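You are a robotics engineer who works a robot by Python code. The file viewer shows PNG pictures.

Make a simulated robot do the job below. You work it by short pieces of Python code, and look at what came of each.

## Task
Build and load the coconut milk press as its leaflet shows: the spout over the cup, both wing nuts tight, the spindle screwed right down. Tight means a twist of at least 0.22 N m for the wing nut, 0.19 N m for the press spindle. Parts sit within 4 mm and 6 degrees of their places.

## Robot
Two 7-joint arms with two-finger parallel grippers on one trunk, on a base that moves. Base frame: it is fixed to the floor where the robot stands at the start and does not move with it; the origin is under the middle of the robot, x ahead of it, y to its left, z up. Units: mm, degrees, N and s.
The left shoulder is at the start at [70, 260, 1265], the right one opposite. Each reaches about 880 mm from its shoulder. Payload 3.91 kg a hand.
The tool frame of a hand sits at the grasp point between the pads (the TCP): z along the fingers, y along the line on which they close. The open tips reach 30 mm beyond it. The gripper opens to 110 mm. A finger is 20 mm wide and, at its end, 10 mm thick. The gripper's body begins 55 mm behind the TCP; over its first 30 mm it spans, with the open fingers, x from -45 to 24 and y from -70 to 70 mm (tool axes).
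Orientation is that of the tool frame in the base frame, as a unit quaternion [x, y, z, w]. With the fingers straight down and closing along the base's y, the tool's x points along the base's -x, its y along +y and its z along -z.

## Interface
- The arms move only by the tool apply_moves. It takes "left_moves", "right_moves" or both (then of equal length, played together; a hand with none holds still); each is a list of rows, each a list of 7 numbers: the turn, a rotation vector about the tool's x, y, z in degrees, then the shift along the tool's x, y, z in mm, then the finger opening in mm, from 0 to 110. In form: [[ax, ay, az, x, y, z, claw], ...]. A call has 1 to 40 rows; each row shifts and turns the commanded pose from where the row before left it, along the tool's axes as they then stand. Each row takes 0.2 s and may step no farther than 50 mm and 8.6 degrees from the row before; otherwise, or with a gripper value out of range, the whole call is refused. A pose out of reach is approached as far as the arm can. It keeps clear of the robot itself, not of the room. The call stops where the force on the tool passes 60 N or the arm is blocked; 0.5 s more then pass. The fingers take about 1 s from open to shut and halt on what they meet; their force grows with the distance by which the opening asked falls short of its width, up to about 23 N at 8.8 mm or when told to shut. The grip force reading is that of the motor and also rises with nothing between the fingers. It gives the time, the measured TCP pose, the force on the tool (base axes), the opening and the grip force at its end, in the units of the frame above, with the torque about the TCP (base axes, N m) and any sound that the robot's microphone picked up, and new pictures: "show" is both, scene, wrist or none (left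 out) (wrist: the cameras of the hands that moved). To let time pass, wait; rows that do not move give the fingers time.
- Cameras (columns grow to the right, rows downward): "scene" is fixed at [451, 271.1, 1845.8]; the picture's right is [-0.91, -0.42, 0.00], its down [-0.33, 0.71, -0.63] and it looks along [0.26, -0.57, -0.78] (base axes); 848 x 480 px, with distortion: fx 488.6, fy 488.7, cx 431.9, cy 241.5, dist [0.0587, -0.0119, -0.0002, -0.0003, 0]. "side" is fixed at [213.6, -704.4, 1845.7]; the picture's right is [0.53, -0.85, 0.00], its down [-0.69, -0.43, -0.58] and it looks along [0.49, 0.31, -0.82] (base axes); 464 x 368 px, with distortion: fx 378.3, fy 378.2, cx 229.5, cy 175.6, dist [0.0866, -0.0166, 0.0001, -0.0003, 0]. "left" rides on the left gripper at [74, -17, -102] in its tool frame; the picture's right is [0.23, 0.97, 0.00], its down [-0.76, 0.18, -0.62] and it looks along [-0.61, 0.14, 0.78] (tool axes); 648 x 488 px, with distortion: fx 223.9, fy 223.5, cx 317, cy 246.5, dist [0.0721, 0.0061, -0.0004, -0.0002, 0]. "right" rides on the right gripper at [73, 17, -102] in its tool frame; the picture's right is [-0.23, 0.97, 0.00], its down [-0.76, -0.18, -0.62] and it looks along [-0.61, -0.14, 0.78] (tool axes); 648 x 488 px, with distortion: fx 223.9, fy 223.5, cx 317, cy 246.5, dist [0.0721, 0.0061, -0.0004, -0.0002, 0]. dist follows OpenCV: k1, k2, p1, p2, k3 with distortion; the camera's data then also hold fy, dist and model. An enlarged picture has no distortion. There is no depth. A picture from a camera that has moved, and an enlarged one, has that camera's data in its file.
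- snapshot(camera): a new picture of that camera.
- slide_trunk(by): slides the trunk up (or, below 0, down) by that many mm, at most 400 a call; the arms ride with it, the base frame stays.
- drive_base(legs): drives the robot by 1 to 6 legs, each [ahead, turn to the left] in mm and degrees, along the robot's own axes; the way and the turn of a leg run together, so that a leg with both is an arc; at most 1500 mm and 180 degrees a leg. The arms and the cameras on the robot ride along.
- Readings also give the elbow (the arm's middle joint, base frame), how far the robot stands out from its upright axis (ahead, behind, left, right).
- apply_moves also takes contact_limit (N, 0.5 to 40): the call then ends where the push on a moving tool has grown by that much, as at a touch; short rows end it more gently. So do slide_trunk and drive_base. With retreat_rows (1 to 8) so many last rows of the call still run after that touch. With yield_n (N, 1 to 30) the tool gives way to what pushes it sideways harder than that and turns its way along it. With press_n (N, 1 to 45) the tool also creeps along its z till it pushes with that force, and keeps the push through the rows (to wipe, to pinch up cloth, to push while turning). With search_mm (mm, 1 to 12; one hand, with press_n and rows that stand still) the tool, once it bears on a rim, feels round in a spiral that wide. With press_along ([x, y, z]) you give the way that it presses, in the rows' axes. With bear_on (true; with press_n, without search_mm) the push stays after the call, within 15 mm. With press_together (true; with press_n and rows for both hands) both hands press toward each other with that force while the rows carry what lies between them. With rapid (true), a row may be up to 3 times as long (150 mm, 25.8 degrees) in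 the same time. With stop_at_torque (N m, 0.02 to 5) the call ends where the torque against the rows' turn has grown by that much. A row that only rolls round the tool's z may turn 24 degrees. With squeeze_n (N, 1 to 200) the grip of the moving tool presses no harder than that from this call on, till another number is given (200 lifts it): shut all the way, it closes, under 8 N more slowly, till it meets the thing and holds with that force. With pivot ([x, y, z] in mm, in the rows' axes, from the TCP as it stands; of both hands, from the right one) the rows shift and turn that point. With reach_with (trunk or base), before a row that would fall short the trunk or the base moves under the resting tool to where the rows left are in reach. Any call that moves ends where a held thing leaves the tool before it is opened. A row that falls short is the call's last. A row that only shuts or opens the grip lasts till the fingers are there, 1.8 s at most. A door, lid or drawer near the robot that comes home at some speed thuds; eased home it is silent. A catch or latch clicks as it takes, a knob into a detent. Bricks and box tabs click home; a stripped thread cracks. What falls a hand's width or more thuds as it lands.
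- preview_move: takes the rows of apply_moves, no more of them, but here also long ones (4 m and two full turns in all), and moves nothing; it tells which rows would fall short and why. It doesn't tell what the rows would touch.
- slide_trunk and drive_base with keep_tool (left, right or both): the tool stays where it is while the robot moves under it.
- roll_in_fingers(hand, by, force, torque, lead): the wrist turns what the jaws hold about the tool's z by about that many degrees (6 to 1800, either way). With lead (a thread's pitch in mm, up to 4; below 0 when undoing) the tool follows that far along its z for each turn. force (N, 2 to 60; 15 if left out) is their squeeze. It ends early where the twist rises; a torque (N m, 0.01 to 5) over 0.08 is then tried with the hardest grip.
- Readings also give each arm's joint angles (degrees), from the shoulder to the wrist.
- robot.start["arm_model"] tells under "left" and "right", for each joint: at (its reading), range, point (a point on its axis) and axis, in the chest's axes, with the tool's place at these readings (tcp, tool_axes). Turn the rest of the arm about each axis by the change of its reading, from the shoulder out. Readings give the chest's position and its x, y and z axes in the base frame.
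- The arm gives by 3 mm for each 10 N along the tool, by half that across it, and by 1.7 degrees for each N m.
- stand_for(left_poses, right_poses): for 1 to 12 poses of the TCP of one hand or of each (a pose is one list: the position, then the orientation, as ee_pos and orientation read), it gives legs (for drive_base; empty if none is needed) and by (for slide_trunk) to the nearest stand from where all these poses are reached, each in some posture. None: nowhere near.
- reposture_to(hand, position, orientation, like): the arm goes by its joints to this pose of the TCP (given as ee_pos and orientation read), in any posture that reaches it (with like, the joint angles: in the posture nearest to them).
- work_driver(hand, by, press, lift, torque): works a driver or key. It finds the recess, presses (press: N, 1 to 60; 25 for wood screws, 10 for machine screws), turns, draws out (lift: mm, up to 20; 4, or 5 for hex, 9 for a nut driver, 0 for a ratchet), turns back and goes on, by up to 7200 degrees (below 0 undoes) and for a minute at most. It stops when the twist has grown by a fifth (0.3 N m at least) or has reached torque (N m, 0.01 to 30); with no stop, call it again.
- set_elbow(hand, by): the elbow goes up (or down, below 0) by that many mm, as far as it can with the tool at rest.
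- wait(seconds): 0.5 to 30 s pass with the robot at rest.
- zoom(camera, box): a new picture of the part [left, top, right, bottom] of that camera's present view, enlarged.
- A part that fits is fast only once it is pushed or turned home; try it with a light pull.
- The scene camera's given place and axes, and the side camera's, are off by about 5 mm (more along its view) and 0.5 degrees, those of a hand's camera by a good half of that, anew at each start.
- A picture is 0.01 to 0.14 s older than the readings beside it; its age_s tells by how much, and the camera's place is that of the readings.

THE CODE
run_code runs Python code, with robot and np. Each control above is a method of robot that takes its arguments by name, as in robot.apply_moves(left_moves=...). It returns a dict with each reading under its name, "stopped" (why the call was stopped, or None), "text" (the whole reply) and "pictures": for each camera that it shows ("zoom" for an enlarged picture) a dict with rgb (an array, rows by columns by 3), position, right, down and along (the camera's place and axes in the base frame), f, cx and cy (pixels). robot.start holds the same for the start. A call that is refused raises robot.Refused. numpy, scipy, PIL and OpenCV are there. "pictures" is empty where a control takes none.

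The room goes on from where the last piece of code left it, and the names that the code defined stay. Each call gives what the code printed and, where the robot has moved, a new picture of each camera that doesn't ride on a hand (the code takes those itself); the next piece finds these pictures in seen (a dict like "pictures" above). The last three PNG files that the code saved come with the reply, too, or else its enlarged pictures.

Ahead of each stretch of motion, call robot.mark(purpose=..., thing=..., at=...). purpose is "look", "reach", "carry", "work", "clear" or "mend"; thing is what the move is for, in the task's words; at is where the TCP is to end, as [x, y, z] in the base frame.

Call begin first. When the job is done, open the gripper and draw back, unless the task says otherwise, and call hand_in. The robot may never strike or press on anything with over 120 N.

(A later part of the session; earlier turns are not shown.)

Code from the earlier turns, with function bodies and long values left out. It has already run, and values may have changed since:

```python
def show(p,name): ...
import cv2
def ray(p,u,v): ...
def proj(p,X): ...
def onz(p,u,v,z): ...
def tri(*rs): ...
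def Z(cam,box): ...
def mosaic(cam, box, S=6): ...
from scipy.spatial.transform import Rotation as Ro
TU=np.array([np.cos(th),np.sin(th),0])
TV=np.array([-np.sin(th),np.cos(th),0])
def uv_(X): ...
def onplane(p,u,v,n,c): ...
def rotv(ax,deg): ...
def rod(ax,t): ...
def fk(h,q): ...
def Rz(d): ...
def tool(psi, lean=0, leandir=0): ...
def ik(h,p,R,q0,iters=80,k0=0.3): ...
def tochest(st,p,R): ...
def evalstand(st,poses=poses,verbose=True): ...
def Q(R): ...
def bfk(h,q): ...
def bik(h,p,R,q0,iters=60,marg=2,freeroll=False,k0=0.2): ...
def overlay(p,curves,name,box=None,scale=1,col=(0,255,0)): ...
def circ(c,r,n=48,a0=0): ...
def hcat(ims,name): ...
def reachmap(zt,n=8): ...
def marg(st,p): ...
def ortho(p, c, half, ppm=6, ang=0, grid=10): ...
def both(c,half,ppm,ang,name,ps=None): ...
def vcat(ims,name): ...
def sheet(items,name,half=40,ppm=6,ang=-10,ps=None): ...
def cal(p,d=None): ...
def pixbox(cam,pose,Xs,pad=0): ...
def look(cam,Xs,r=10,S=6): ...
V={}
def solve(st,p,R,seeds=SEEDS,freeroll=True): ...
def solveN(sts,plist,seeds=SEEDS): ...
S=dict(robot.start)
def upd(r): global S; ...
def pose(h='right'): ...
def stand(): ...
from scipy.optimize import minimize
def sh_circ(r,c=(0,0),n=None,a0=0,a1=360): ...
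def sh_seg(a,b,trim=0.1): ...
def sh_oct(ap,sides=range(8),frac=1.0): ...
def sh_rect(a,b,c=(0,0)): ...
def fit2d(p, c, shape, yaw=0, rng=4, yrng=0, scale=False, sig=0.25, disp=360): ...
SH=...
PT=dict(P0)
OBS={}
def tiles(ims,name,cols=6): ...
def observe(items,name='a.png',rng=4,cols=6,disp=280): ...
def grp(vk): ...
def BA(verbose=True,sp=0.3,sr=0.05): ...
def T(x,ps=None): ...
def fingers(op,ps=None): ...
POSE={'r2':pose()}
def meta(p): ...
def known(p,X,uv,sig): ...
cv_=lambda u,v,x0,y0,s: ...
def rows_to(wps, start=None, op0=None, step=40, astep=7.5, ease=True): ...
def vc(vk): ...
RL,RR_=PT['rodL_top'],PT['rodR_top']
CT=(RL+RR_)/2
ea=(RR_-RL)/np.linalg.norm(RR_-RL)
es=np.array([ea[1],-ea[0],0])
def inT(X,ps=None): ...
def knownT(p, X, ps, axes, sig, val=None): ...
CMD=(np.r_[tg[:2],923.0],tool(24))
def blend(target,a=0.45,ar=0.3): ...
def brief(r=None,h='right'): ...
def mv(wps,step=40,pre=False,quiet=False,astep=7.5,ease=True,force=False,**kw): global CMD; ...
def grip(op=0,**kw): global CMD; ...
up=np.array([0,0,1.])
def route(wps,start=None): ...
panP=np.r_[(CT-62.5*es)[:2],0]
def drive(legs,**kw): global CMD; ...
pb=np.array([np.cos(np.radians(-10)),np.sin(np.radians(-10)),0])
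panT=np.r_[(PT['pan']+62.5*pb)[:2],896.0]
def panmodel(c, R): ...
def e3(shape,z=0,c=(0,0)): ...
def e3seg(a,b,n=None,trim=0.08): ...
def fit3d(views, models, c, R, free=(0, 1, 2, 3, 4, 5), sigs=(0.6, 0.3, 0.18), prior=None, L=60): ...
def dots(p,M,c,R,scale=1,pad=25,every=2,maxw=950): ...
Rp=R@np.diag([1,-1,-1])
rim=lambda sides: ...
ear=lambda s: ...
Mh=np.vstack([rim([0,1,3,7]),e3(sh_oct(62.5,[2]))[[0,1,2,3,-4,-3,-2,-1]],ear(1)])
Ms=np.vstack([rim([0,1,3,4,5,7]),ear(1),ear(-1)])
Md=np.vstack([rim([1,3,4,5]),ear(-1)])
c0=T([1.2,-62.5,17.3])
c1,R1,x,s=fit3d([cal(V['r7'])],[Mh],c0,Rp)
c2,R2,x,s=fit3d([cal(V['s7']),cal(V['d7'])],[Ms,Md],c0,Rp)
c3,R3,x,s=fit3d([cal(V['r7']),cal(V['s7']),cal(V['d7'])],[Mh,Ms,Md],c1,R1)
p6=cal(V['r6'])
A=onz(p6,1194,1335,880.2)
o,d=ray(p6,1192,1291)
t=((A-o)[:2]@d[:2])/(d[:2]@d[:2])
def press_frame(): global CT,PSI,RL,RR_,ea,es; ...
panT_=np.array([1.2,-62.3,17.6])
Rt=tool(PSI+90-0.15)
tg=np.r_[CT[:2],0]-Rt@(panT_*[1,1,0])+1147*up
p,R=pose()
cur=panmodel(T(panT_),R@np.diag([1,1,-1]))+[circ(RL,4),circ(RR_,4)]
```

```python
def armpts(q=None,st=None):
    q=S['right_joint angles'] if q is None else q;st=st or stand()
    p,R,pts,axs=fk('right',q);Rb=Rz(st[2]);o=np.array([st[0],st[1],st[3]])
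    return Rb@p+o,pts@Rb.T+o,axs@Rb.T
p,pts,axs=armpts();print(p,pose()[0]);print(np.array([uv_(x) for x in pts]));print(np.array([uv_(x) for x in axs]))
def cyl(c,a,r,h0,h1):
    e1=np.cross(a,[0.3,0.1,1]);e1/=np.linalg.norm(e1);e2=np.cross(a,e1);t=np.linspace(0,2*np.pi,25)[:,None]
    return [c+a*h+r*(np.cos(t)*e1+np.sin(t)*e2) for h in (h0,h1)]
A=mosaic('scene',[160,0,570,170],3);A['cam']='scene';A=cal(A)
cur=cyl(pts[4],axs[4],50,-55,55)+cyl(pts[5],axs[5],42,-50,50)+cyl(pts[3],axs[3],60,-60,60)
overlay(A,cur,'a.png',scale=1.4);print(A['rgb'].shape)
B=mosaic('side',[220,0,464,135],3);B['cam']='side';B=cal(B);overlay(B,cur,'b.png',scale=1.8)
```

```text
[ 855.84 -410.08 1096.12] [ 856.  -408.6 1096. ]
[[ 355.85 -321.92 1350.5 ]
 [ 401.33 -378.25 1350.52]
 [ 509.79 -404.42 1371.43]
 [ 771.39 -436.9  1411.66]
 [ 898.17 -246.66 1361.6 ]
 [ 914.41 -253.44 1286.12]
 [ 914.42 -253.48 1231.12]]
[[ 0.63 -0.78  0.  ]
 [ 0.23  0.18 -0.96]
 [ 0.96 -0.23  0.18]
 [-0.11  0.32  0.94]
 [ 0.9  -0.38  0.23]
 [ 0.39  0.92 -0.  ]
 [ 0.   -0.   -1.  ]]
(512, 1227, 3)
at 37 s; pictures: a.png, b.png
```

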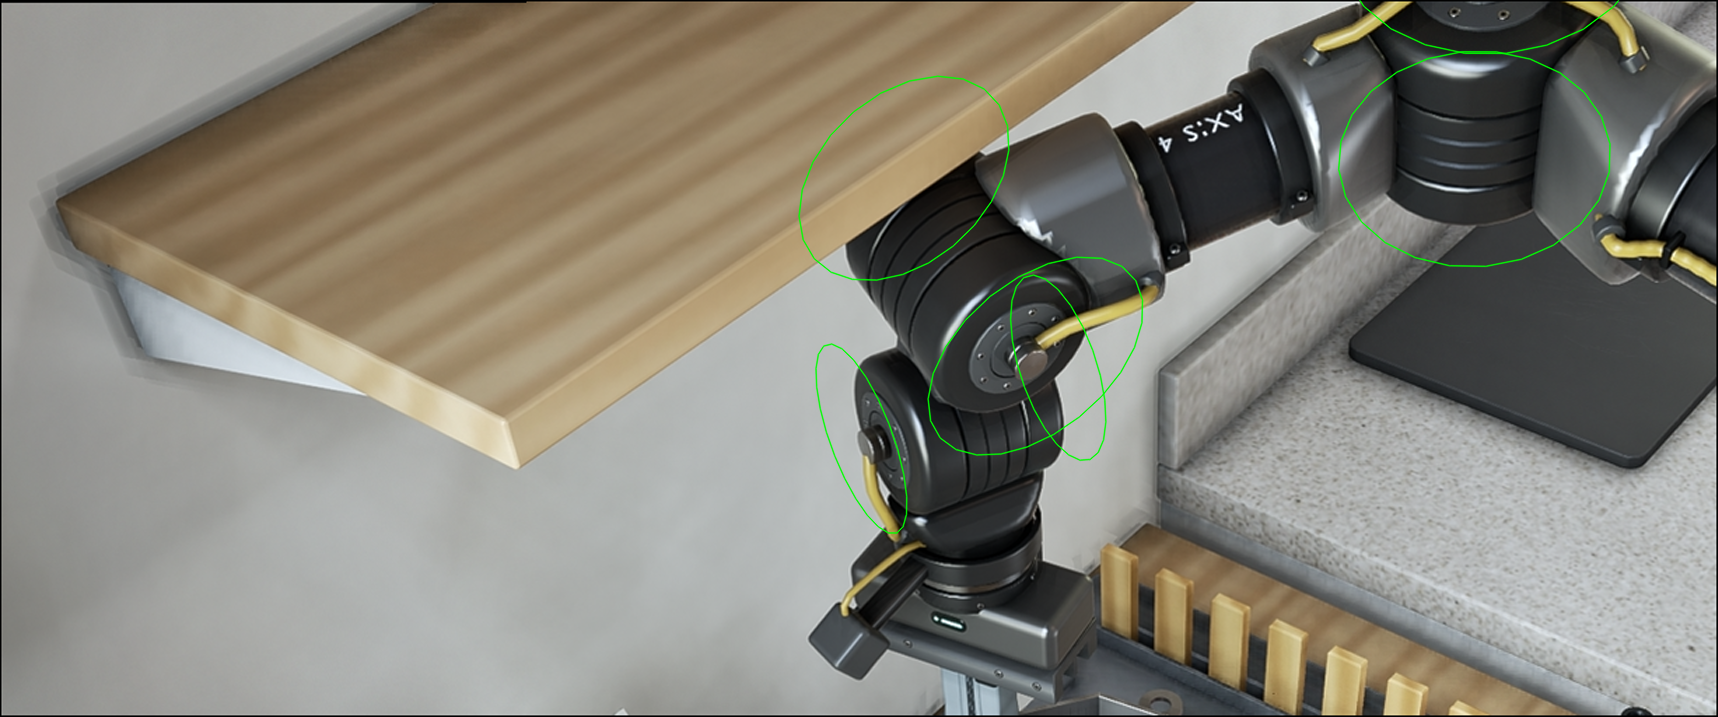

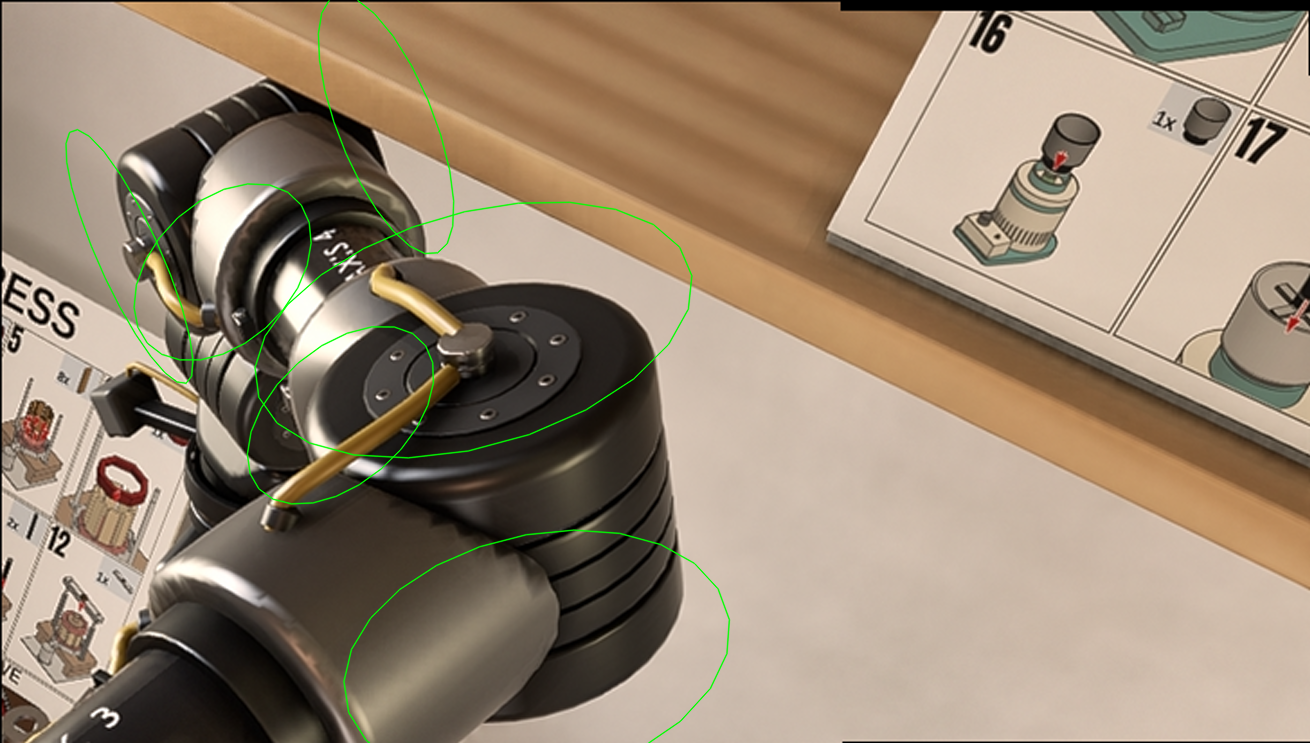

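```python
f_=lambda u,v:(u/1.4,v/1.4)
for wu in (1112,1120):
    S1=onplane(A,*f_(57,203),TU,wu);c=onz(A,*f_(507,418),S1[2]);print(uv_(S1),uv_(c),uv_(onplane(A,*f_(518,469),TU,c@TU)),'bracket foot',uv_(onplane(A,*f_(145,355),TU,wu)))
def boxd(X,lo,hi): return np.linalg.norm(np.maximum(0,np.maximum(lo-X,X-hi)),axis=-1)
UVM=np.array([TU,TV,up]).T
LB=np.array([864.,-295,857]);LL=np.array([926.,119,857]);LT=np.array([1008.,-314,1124])
le1=(LL-LB)/np.linalg.norm(LL-LB);le2=(LT-LB)-((LT-LB)@le1)*le1;lh=np.linalg.norm(le2);le2/=lh;LM=np.array([le1,le2,np.cross(le1,le2)]).T
def handpts(op):
    o=[]
    for x in (-22,0,22):
        for y in np.linspace(-52,52,7):
            for z in (-57,-72,-90): o.append([x,y,z,2])
    o+=[[x,y,z,2] for x in(-43,) for y in(-20,0,20) for z in(-82,-100,-118)]
    o+=[[0,0,-130,42],[83,17,-114,20],[55,10,-125,10]]
    for s in(1,-1):
        o+=[[x,s*(op/2+14),z,2] for x in(-11,11) for z in(-55,-35,-15,5)]+[[x,s*(op/2+8),28,2] for x in (-8,8)]
    return np.array(o,float)
def clearance(rows,start=None,rods=True):
    p,R=start or CMD;st=stand();q=np.array(S['right_joint angles'],float);best={}
    for i,r in enumerate(rows):
        p=p+R@np.array(r[3:6]);R=R@Ro.from_rotvec(np.radians(r[:3])).as_matrix()
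        pc,Rc=tochest(st,p,R);q=bik('right',pc[None],Rc[None],q[None],iters=32,k0=0.03,marg=1)[0][0]
        _,pts,axs=armpts(q,st);H=handpts(r[6]);X=np.vstack([H[:,:3]@R.T+p,pts[5]+axs[5]*20,pts[5]-axs[5]*20,pts[4]+axs[4]*24,pts[4]-axs[4]*24,[pts[3]+(pts[4]-pts[3])*s for s in (0,.25,.5,.75)]]);rr=np.r_[H[:,3],42,42,45,45,70,48,45,48]
        U=X@UVM;D={'shelf':boxd(U,np.array([880,-1300,1415]),np.array([1200,2,1450]))-rr,'bracket':boxd(U,np.array([940,-90,1300]),np.array([1200,-30,1420]))-rr,'wall':1112-U[:,0]-rr,
          'leaflet':boxd((X-LB)@LM,np.array([0,0,-3]),np.array([420,lh,3]))-rr,
          'sleeves':np.min([boxd(X,PT[k]-[0,0,130],PT[k])-10-rr for k in ('slvA','slvB') if k not in GONE] or [rr*0+999],axis=0)}
        if rods: D['rods']=np.minimum(boxd(X,RL-[0,0,180],RL),boxd(X,RR_-[0,0,180],RR_))-RODR-rr
        for k,d in D.items():
            if d.min()<best.get(k,(1e9,))[0]: best[k]=(round(float(d.min())),i+1)
    return best
GONE=set();RODR=5
def mv(wps,step=40,pre=False,quiet=False,astep=7.5,ease=True,force=False,lim={},**kw):
    global CMD
    rows=rows_to(wps,start=CMD,step=step,astep=astep,ease=ease)
    pv=robot.preview_move(right_moves=rows)['text'];cl=clearance(rows)
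    near={k:v for k,v in cl.items() if v[0]<45}
    if near: print('   near',near)
    bad=[k for k,v in cl.items() if v[0]<{'shelf':25,'bracket':20,'wall':8,'leaflet':12,'rods':5,'sleeves':6,**lim}[k]]
    if 'every row is in reach' not in pv or bad: 
        print('PREVIEW:',pv,bad)
        if not force and not pre: raise RuntimeError('not moved')
    if pre: print(len(rows),'rows');return
    upd(robot.apply_moves(right_moves=rows,**kw))
    p,R=pose();tg=(np.array(wps[-1][0],float),wps[-1][1])
    if not quiet or S['stopped']: brief();print('    err',p-tg[0],'rot',np.degrees(Ro.from_matrix(R@tg[1].T).as_rotvec()))
    if S['stopped'] or 'press_n' in kw or 'yield_n' in kw or np.linalg.norm(p-tg[0])>3:
        if 'contact_limit' in kw and np.linalg.norm((p-tg[0])[:2])<2.5: CMD=blend((np.r_[tg[0][:2],p[2]],tg[1]))
        else: CMD=(p,R)
    else: CMD=blend(tg)
    if S['stopped'] and 'contact_limit' not in kw and 'stop_at_torque' not in kw and 'search_mm' not in kw: raise RuntimeError('stopped')
UV=lambda u,v,z:u*TU+v*TV+z*up
print('now',clearance([[0,0,0,0,0,0,2]]))
w=[(UV(880,-253,1078),tool(90),0),(UV(765,-245,1085),tool(94),0),(UV(745,-200,1152),tool(100),0),(UV(760,0,1152),tool(111),0),(tg,Rt,0)]
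rows=rows_to(w,start=CMD)
for i in range(2,len(rows)+1,2): print(i,clearance(rows[i-2:i],start=None) if False else '',end='')
print(clearance(rows));p_,R_=w[1][:2];print(clearance(rows_to(w[2:],start=(p_,R_)),start=(p_,R_)));mv(w,pre=True)
```

```text
[1112.      3.53 1436.9 ] [ 886.76    1.41 1436.9 ] [ 886.76    2.55 1417.9 ] bracket foot [1112.     -4.79 1369.93]
[1120.     -0.34 1432.42] [ 892.23   -2.48 1432.42] [ 892.23   -1.33 1413.21] bracket foot [1120.     -8.75 1364.7 ]
now {'shelf': (-5, 1), 'bracket': (101, 1), 'wall': (141, 1), 'leaflet': (120, 1), 'sleeves': (366, 1), 'rods': (193, 1)}
2 4 6 8 10 12 14 {'shelf': (19, 1), 'bracket': (115, 1), 'wall': (175, 1), 'leaflet': (136, 1), 'sleeves': (297, 4), 'rods': (21, 12)}
{'shelf': (45, 1), 'bracket': (128, 10), 'wall': (270, 11), 'leaflet': (209, 11), 'sleeves': (317, 1), 'rods': (21, 8)}
   near {'shelf': (19, 1), 'rods': (21, 12)}
PREVIEW: every row is in reach ['shelf']
15 rows
at 37 s; pictures: scene, side
```

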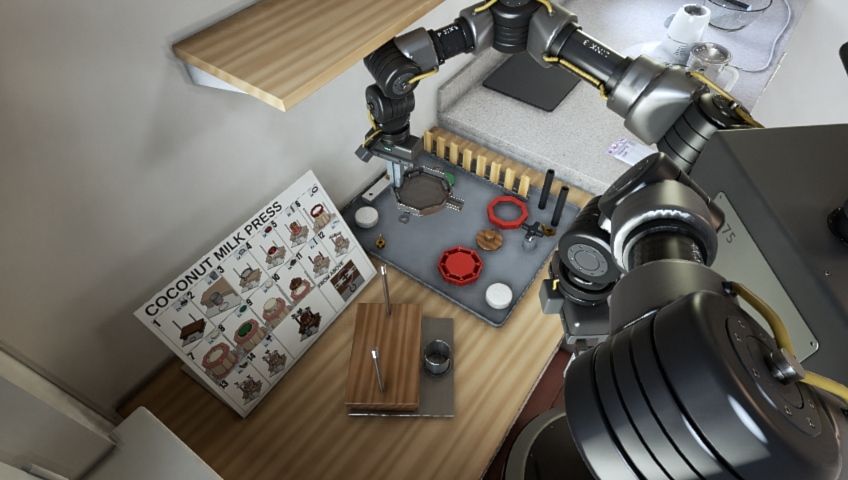

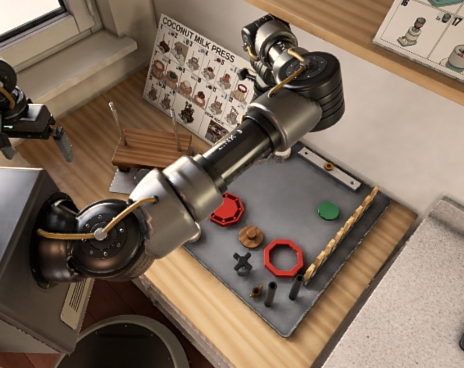

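```python
robot.mark(purpose='mend',thing='drip pan',at=w[1][0].tolist())
mv(w[:2],lim={'shelf':15},ease=False)
robot.mark(purpose='carry',thing='drip pan',at=np.r_[tg[:2],958].tolist())
mv(w[2:])
POSE['r8']=pose()
V['r8']=look('right',[T([85,-62.5,33]),RL],22)
V['s8']=look('scene',[RL,RR_,RL+15*up,RR_+15*up],30);V['d8']=look('side',[RL,RR_,RL+15*up,RR_+15*up],30)
p,R=pose();cur=panmodel(T(panT_),R@np.diag([1,1,-1]))+[circ(RL,4),circ(RR_,4)]
overlay(cal(V['r8']),cur,'a.png',scale=1)
hcat([overlay(cal(V['s8']),cur,None,scale=1.2),overlay(cal(V['d8']),cur,None,scale=1.5)],'b.png')
```

```text
near {'shelf': (19, 1)}
t 37.9 | pos [ 710.2 -374.8 1086. ] psi 94.0 z [0.007, -0.001] | F [-0.4  0.  -2.1] M [-0.02 -0.16  0.01] | open 2.5 grip 23.3 | q [110, 57, -118, 120, -74, 3, -94] trunk 1351.3
    stops so far: 1
    err [0.02 0.56 1.  ] rot [-0.07 -0.41 -0.03]
   near {'rods': (21, 8)}
t 40.7 | pos [ 783.9  -74.2 1145.5] psi 113.6 z [-0.001, 0.003] | F [-0.2 -0.3 -2.6] M [ 0.04 -0.13 -0.02] | open 2.5 grip 22.8 | q [110, 6, -125, 63, -69, 32, -118] trunk 1345.2
    stops so far: 1
    err [-0.21 -0.76 -1.5 ] rot [ 0.16  0.03 -0.23]
at 41 s; pictures: scene, side, a.png, b.png
```

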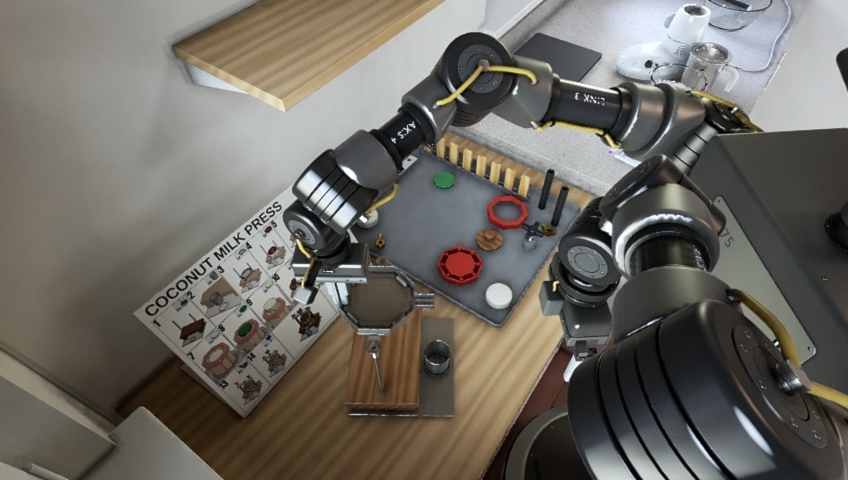

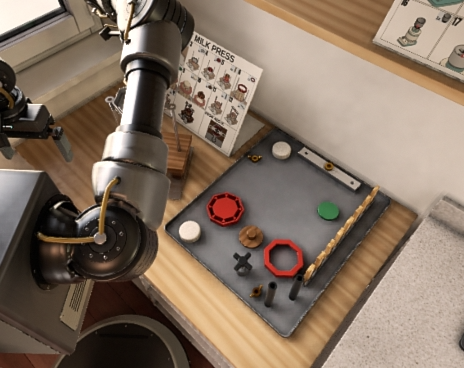

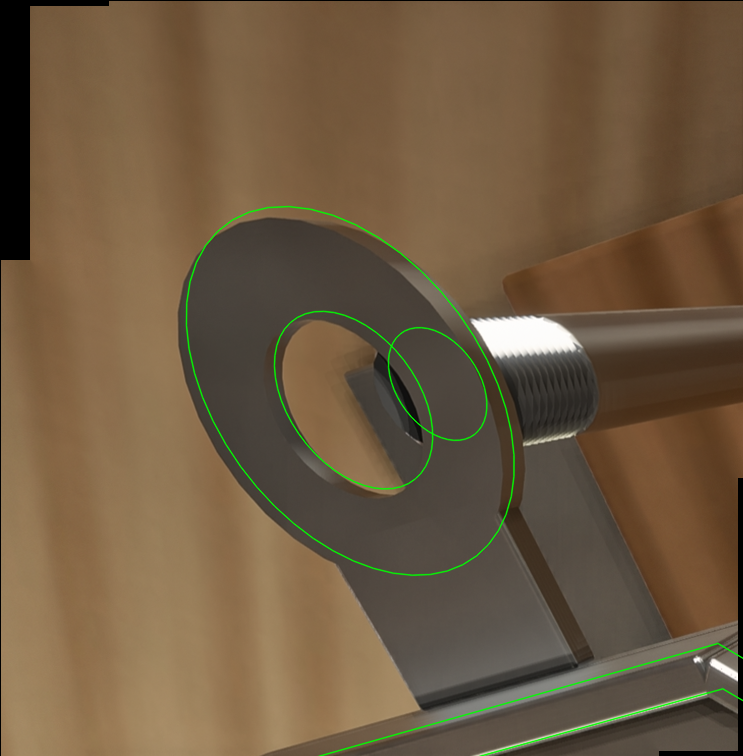

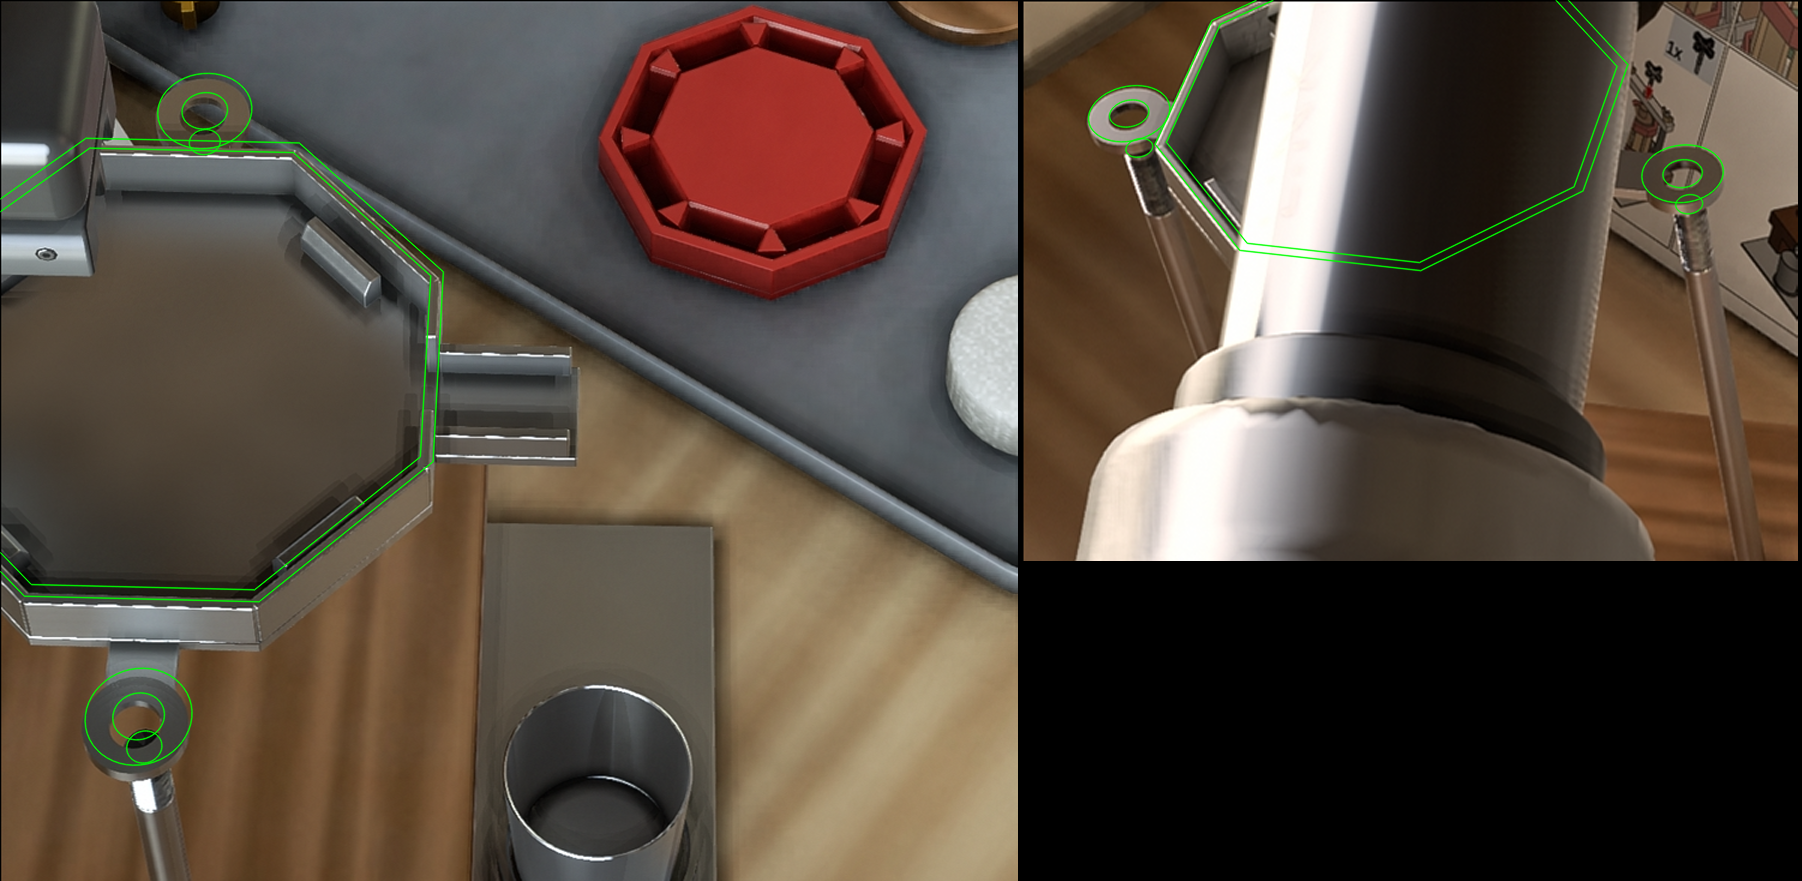

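```python
shE=np.vstack([sh_circ(12,n=70),sh_circ(5.8,n=50)])
SH['eL8']=SH['eR8']=(shE,0,0);PT['eL8']=T([86.2,-62.3,34.5]);PT['eR8']=T([-83.8,-62.3,34.5])
observe([('s8',['eL8','eR8']),('d8',['eL8','eR8']),('r8',['eL8'])],'a.png',rng=2.5,cols=5,disp=330);print()
BA(False,sp=0.4,sr=0.06)
observe([('s8',['eL8','eR8']),('d8',['eL8','eR8']),('r8',['eL8'])],'a.png',rng=1,cols=5,disp=330);print()
BA(False,sp=0.4,sr=0.06);press_frame()
print('L',PT['eL8']-RL,'R',PT['eR8']-RR_,'ear dist',np.linalg.norm(PT['eL8']-PT['eR8']),'rod dist',np.linalg.norm(RL-RR_),RL,RR_,inT(PT['eL8']),inT(PT['eR8']))
overlay(vc('r8'),[circ(RL,4),circ(RL-1*up,5),circ(RL-22*up,5),circ(RL-60*up,5),circ(PT['eL8'],5.8)],'b.png',box=[200,200,745,600],scale=2)
```

```text
s8 eL8 [0.01 1.71] ; s8 eR8 [0.11 1.14] ; d8 eL8 [-0.38  0.34] ; d8 eR8 [0.05 0.49] ; r8 eL8 [-1.55 -0.93] ; 
scene [ 0.49  3.79  8.31 -0.1   0.02 -0.06] +- [1.44 1.43 1.42 0.07 0.07 0.07]
side [-0.59  1.7   9.34  0.07 -0.1  -0.  ] +- [1.62 1.53 1.27 0.08 0.09 0.07]
right [ 1.27  1.08 -5.35 -0.18  0.12 -0.01] +- [0.28 0.31 0.63 0.08 0.07 0.08]
rms 0.11001027559786168 big: {}
views {'r0': [0.08, 0.02, 0.27, 0.0, 0.01, 0.04], 'r2': [0.17, 0.04, -0.43, 0.02, 0.03, 0.05], 'r3': [0.29, 0.29, 0.44, -0.03, 0.01, -0.04], 'r6': [-0.32, 0.17, -0.16, -0.01, -0.0, -0.08], 'r8': [0.35, -0.42, -0.03, 0.02, 0.01, 0.02]}
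s8 eL8 [0.05 0.14] ; s8 eR8 [-0.01  0.01] ; d8 eL8 [ 0.01 -0.04] ; d8 eR8 [-0.    0.04] ; r8 eL8 [-0.59 -0.62] ; 
scene [ 0.49  3.79  8.33 -0.1   0.02 -0.06] +- [1.44 1.43 1.42 0.07 0.07 0.07]
side [-0.58  1.69  9.35  0.07 -0.1  -0.  ] +- [1.62 1.53 1.27 0.08 0.09 0.07]
right [ 1.27  1.08 -5.35 -0.18  0.12 -0.01] +- [0.28 0.31 0.63 0.08 0.07 0.08]
rms 0.11013122808612646 big: {}
views {'r0': [0.08, 0.02, 0.28, 0.0, 0.01, 0.04], 'r2': [0.17, 0.04, -0.43, 0.02, 0.03, 0.05], 'r3': [0.29, 0.29, 0.44, -0.03, 0.01, -0.04], 'r6': [-0.32, 0.18, -0.16, -0.01, -0.0, -0.08], 'r8': [0.35, -0.42, -0.03, 0.02, 0.01, 0.02]}
L [ 0.52  0.74 12.08] R [-0.64  0.42 12.07] ear dist 169.897531064734 rod dist 170.06883443926048 [ 690.93  -21.21 1099.07] [ 760.15 -176.55 1099.07] [ 86.12 -63.26  34.56] [-83.77 -63.14  34.1 ]
at 41 s; pictures: a.png, b.png
```

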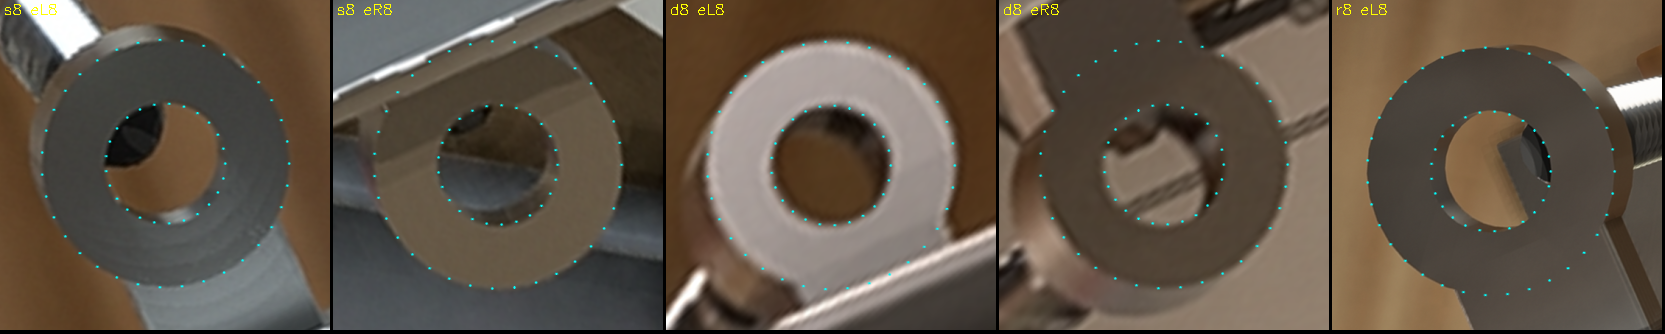

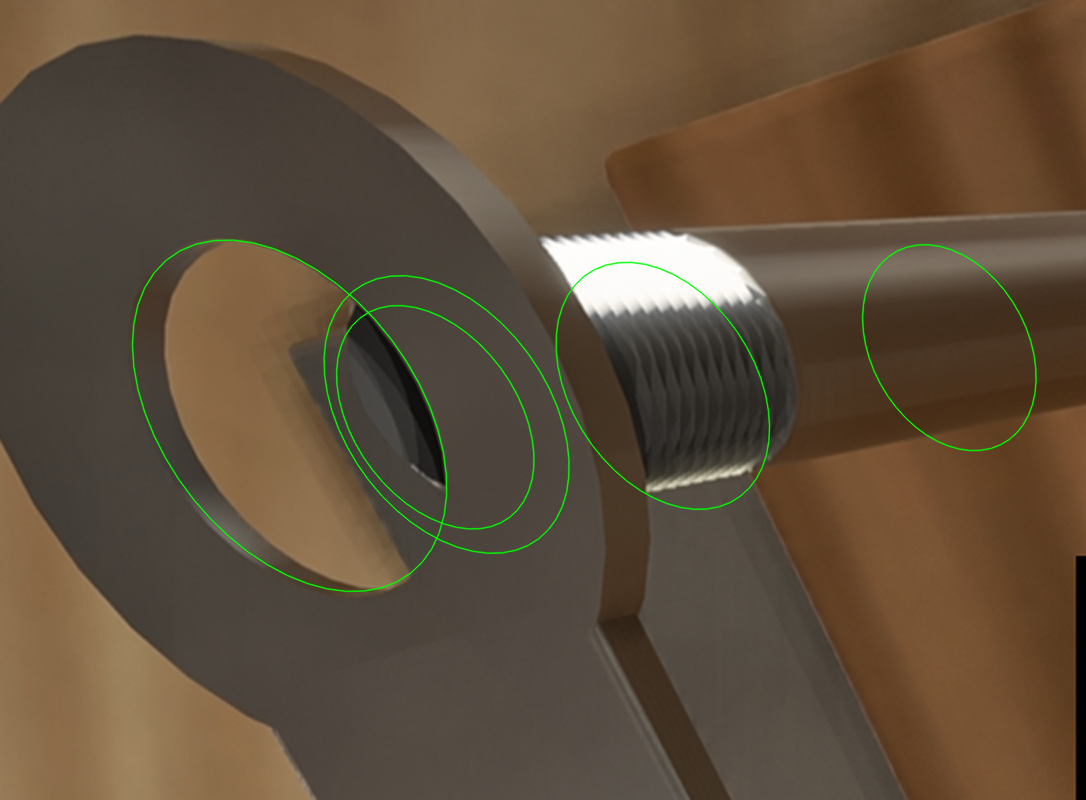

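```python
p0,R0=CMD;cpan=p0+R0@np.array([1.2,-63.2,0]);Rn=tool(np.degrees(np.arctan2(R0[1,0],R0[0,0]))+0.2)
pn=cpan-Rn@np.array([1.2,-63.2,0])+np.array([-0.1,-0.15,0]);pn[2]=p0[2];print(p0,pn)
robot.mark(purpose='carry',thing='drip pan',at=np.r_[pn[:2],959].tolist())
mv([(pn-5*up,Rn,0,5),(pn-26*up,Rn,0,3)],contact_limit=4,ease=False)
if not S['stopped']:
    mv([(np.r_[CMD[0][:2]*0.5+pn[:2]*0.5,954],Rn,0)],step=10,contact_limit=5,ease=False)
A=look('scene',[CT-170*up,RL-170*up,RR_-170*up],50);show(A,'a.png')
```

```text
[ 784.01  -73.78 1146.33] [ 783.83  -73.73 1146.33]
t 43.4 | pos [ 784.4  -74.1 1120.6] psi 114.1 z [-0.004, 0.0] | F [ 0.1 -0.5 -1.9] M [ 0.05 -0.15  0.01] | open 2.5 grip 23.2 | q [107, 6, -126, 62, -67, 30, -118] trunk 1344.9
    stops so far: 1
    err [ 0.57 -0.37  0.27] rot [0.03 0.25 0.15]
t 50.8 | pos [784.  -73.  960.1] psi 113.9 z [-0.004, 0.001] | F [ 2.6  1.  -2.2] M [ 0.06 -0.17  0.02] | open 2.5 grip 22.7 | q [90, 4, -128, 52, -58, 22, -120] trunk 1343.7
    stops so far: 1 / stopped in row 17 (right hand): TOUCH
    err [0.04 0.81 6.1 ] rot [ 0.03  0.25 -0.01]
at 51 s; pictures: scene, side, a.png
```

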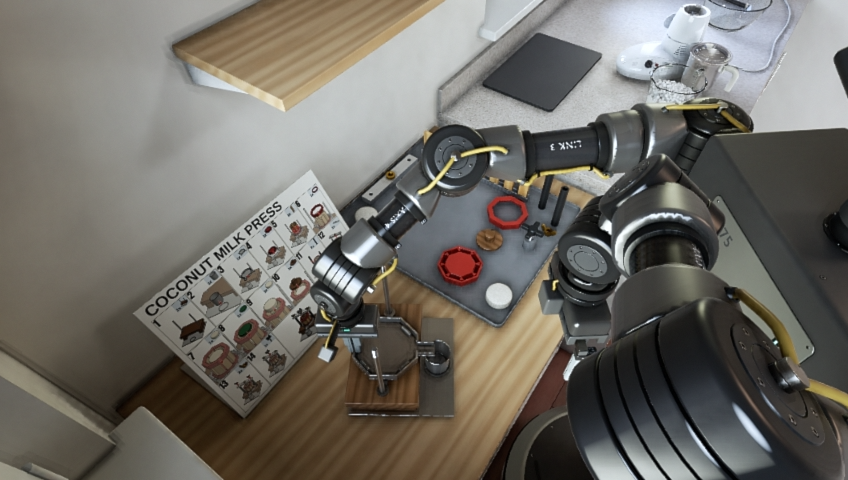

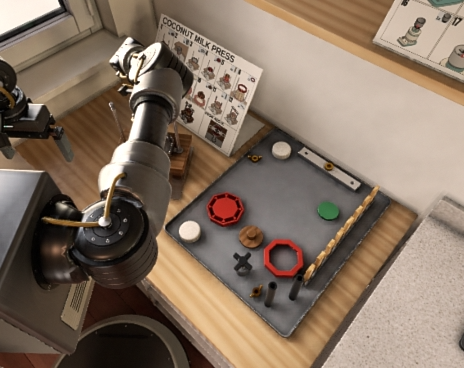

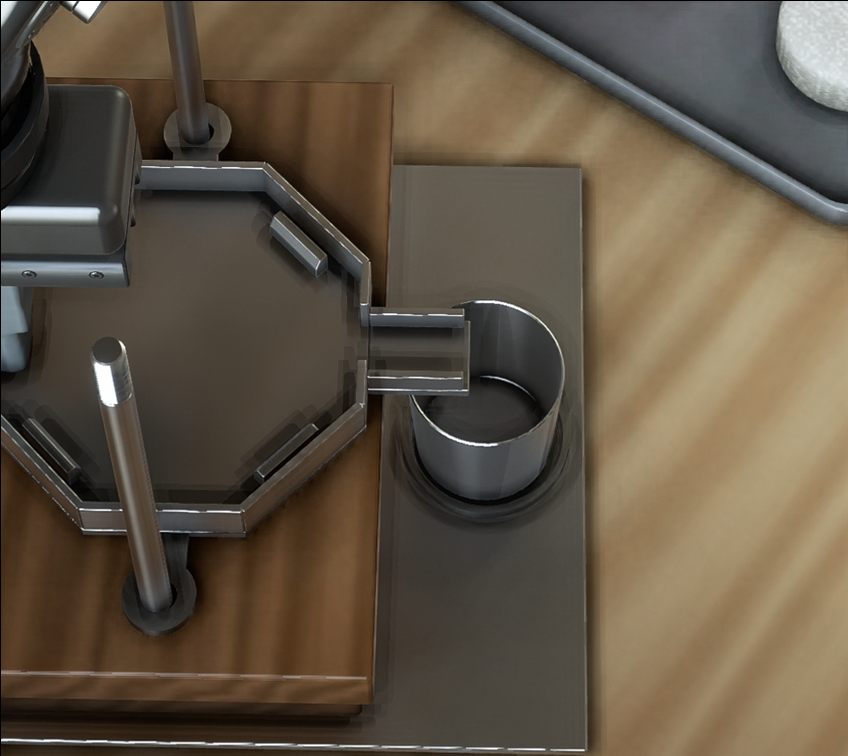

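```python
TIP=31.6
robot.mark(purpose='clear',thing='drip pan',at=(CMD[0]+98*up).tolist())
grip(22)
flT=np.r_[PT['floor'][:2],PT['floor'][2]-6.5+TIP];print(PT['floor'],flT)
robot.mark(purpose='reach',thing='basket floor',at=flT.tolist())
mv([(np.r_[CMD[0][:2],1062],CMD[1],22),(np.array([690,-140,1064.]),tool(100),22),(np.array([676,-270,1040.]),tool(75),22),(flT+[0,0,62],tool(49),110)])
POSE['r9']=pose();V['r9']=look('right',[PT['floor']],58)
V['s9']=look('scene',[CT-160*up,RL,RR_,RL-175*up,RR_-175*up],60);V['d9']=look('side',[CT-160*up,RL,RR_,RL-175*up,RR_-175*up],60)
PT['panP']=np.r_[CT[:2],941];SH['panP']=(SH['pan'][0],PSI,1)
observe([('r9',['floor']),('s9',['panP','rodL_top','rodR_top']),('d9',['panP','rodL_top','rodR_top'])],'a.png',rng=2,cols=4,disp=400);print()
BA(False,sp=0.4,sr=0.06);press_frame();print(PT['floor'],PT['panP'],CT,PSI)
```

```text
t 51.5 | pos [782.2 -74.8 960.3] psi 113.9 z [-0.004, 0.001] | F [ 0.5 -0.8 -0.1] M [-0.01  0.02 -0.01] | open 21.6 grip 0.1 | q [90, 4, -128, 53, -58, 22, -120] trunk 1343.8
    right_mean force: [0.75, 0.41, -0.41] / stops so far: 1
[ 684.01 -391.42  879.25] [ 684.01 -391.42  904.35]
   near {'shelf': (37, 10), 'rods': (21, 8)}
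t 55.3 | pos [ 683.1 -392.   965.3] psi 49.0 z [-0.004, -0.002] | F [ 0.7 -0.4  0.1] M [ 0.02  0.02 -0.02] | open 110.0 grip 0.2 | q [92, 57, -120, 117, -64, -12, -54] trunk 1346.5
    stops so far: 1
    err [-0.91 -0.58 -1.05] rot [-0.1   0.21  0.03]
r9 floor [ 0.87 -0.58] yaw 4.11; s9 panP [ 0.05 -1.33] yaw 24.06; s9 rodL_top [-0.21  0.07] ; s9 rodR_top [ 0.13 -0.09] ; d9 panP [0.13 0.73] yaw 24.04; d9 rodL_top [ 0.2  -0.01] ; d9 rodR_top [0.02 0.23] ; 
scene [ 0.19  3.57  8.38 -0.1   0.03 -0.06] +- [1.39 1.38 1.38 0.07 0.07 0.07]
side [-0.11  2.16  9.4   0.09 -0.11  0.01] +- [1.5  1.47 1.23 0.08 0.08 0.07]
right [ 1.23  1.07 -5.28 -0.19  0.13 -0.  ] +- [0.28 0.31 0.62 0.08 0.07 0.08]
rms 0.11811531631001047 big: {}
views {'r0': [0.04, 0.04, 0.27, -0.0, 0.0, 0.04], 'r2': [0.25, -0.04, -0.51, 0.03, 0.04, 0.05], 'r3': [0.39, 0.21, 0.38, -0.02, 0.02, -0.03], 'r6': [-0.2, 0.18, -0.14, -0.01, 0.01, -0.07], 'r8': [0.46, -0.39, 0.03, 0.01, 0.02, 0.02], 'r9': [-0.5, 0.14, 0.04, -0.01, -0.03, -0.01]}
[ 684.19 -391.56  879.16] [725.02 -99.46 942.85] [ 725.75  -98.97 1099.08] 24.015927912351465
at 55 s; pictures: scene, side, a.png
```

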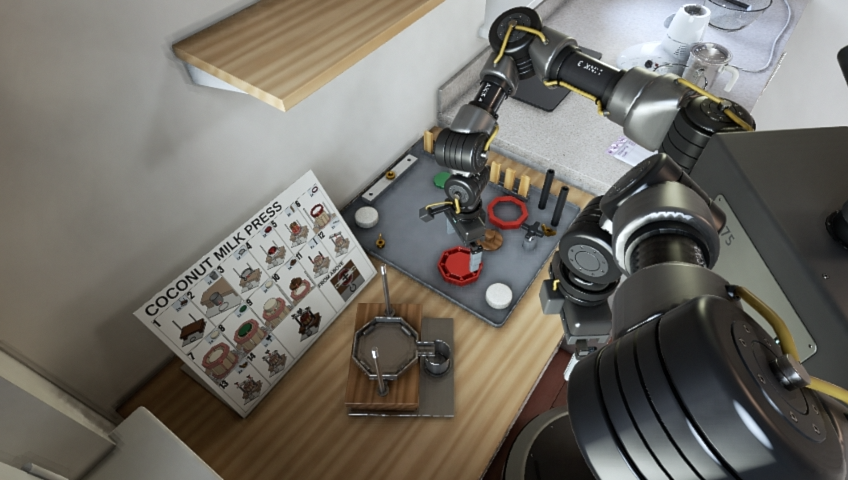

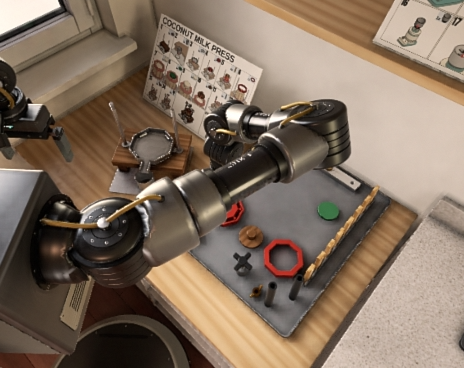

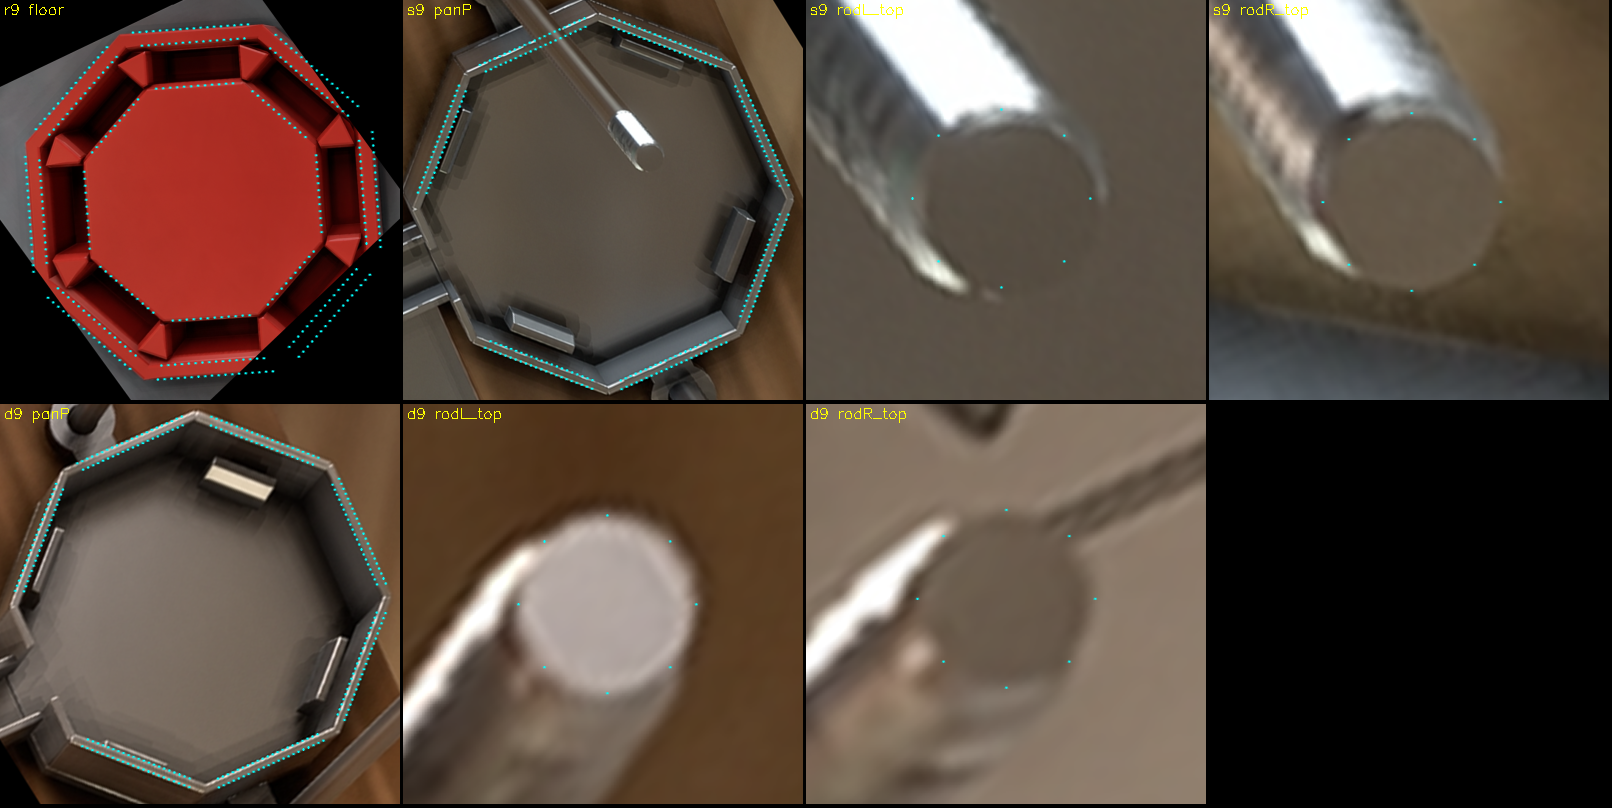

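```python
OBS.pop(('s9','rodL_top'))
flT=np.r_[PT['floor'][:2],PT['floor'][2]-7+TIP]
mv([(flT+12*up,tool(49.05),110),(flT,tool(49.05),110,6)],step=30)
grip(0,squeeze_n=200)
POSE['flgrip']=pose()
CP=PT['panP'].copy()
robot.mark(purpose='carry',thing='basket floor',at=np.r_[CP[:2],976].tolist())
p0=CMD[0]
w=[(p0+[0,0,40],tool(49),0),(np.array([640,-290,1040.]),tool(55),0),(np.array([632,-150,1062.]),tool(65),0),(np.r_[CP[:2],1062],tool(69.05),0),(np.r_[CP[:2],1010],tool(69.05),0,26)]
def heldclear(w,r,c=(0,0,38)):
    p,R=CMD;o=1e9
    for row in rows_to(w,start=CMD,step=8,astep=2):
        p=p+R@np.array(row[3:6]);R=R@Ro.from_rotvec(np.radians(row[:3])).as_matrix();X=p+R@np.array(c,float)
        if X[2]<RL[2]+15:o=min(o,np.linalg.norm((X-RL)[:2])-r-RODR,np.linalg.norm((X-RR_)[:2])-r-RODR)
    return o
print('held part to rods',heldclear(w,56));mv(w,pre=True)
```

```text
t 56.6 | pos [ 684.2 -390.7  904.5] psi 49.0 z [0.004, -0.0] | F [0.8 0.2 0. ] M [-0.01  0.05 -0.01] | open 110.0 grip 0.0 | q [83, 55, -121, 110, -56, -16, -59] trunk 1346.5
    stops so far: 1
    err [0.01 0.86 0.74] rot [-0.01 -0.26 -0.02]
t 57.5 | pos [ 684.  -390.2  904.4] psi 49.0 z [0.006, 0.001] | F [-0.4 -0.1  0.9] M [ 0.02  0.02 -0.02] | open 101.2 grip 22.5 | q [83, 55, -121, 110, -56, -16, -59] trunk 1346.5
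    right_mean force: [-0.23, 0.03, 0.38] / stops so far: 1
held part to rods 23.696497745583954
   near {'shelf': (38, 5), 'rods': (31, 13)}
14 rows
at 58 s; pictures: scene, side
```

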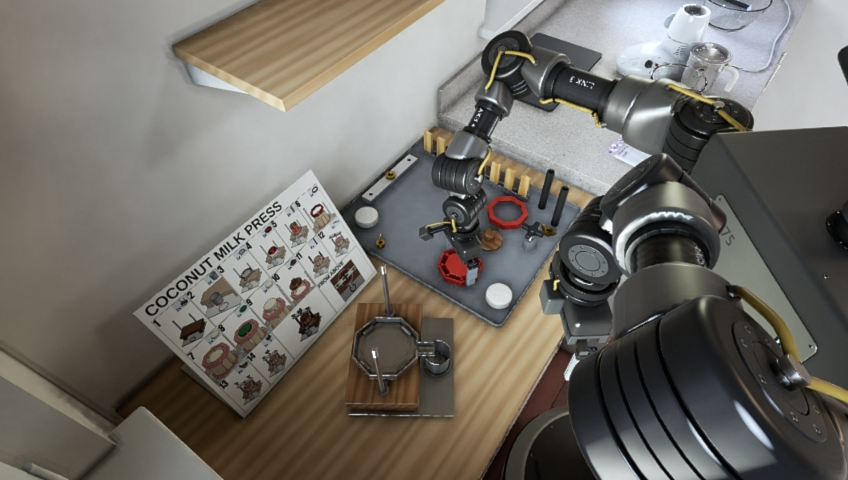

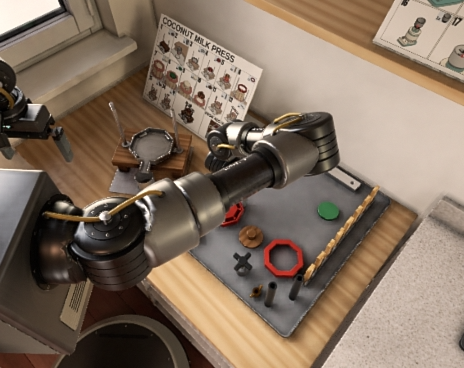

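```python
_hp=handpts
def handpts(op): return _hp(S['right_opening'] if op==0 else op)
mv(w)
POSE['r10']=pose();V['r10']=look('right',[T([0,0,25]),CP],70)
p10=cal(V['r10']);p,R=pose();psi=np.degrees(np.arctan2(R[1,0],R[0,0]))
Xf,yf,sc,_,o1=fit2d(p10,T([0,0,25.3]),SH['floor'][0],psi,2,1.5,scale=True,disp=600);print('floor in tool',inT(Xf),yf-psi,sc)
Xp,yp,sc,_,o2=fit2d(p10,CP,np.vstack([sh_oct(63.7,[0,1,2]),sh_oct(61.3,[0,1,2])]),24,2,1,disp=600);print('pan',Xp,inT(Xp),yp)
hcat([o1,o2],'a.png')
```

```text
near {'shelf': (38, 5), 'rods': (21, 11)}
t 61.5 | pos [ 727.  -100.2 1011.5] psi 68.9 z [0.002, 0.001] | F [-0.9  0.5 -2. ] M [0.   0.02 0.  ] | open 101.2 grip 22.6 | q [97, 13, -119, 80, -64, 11, -62] trunk 1341.6
    stops so far: 1
    err [ 1.98 -0.74  1.5 ] rot [ 0.06 -0.09 -0.15]
floor in tool [-1.76 -1.02 25.3 ] -0.0683672534653823 0.9930333405657608
pan [ 723.77 -101.7   942.85] [-2.68 -2.55 68.64] 23.091755205861194
at 62 s; pictures: scene, side, a.png
```

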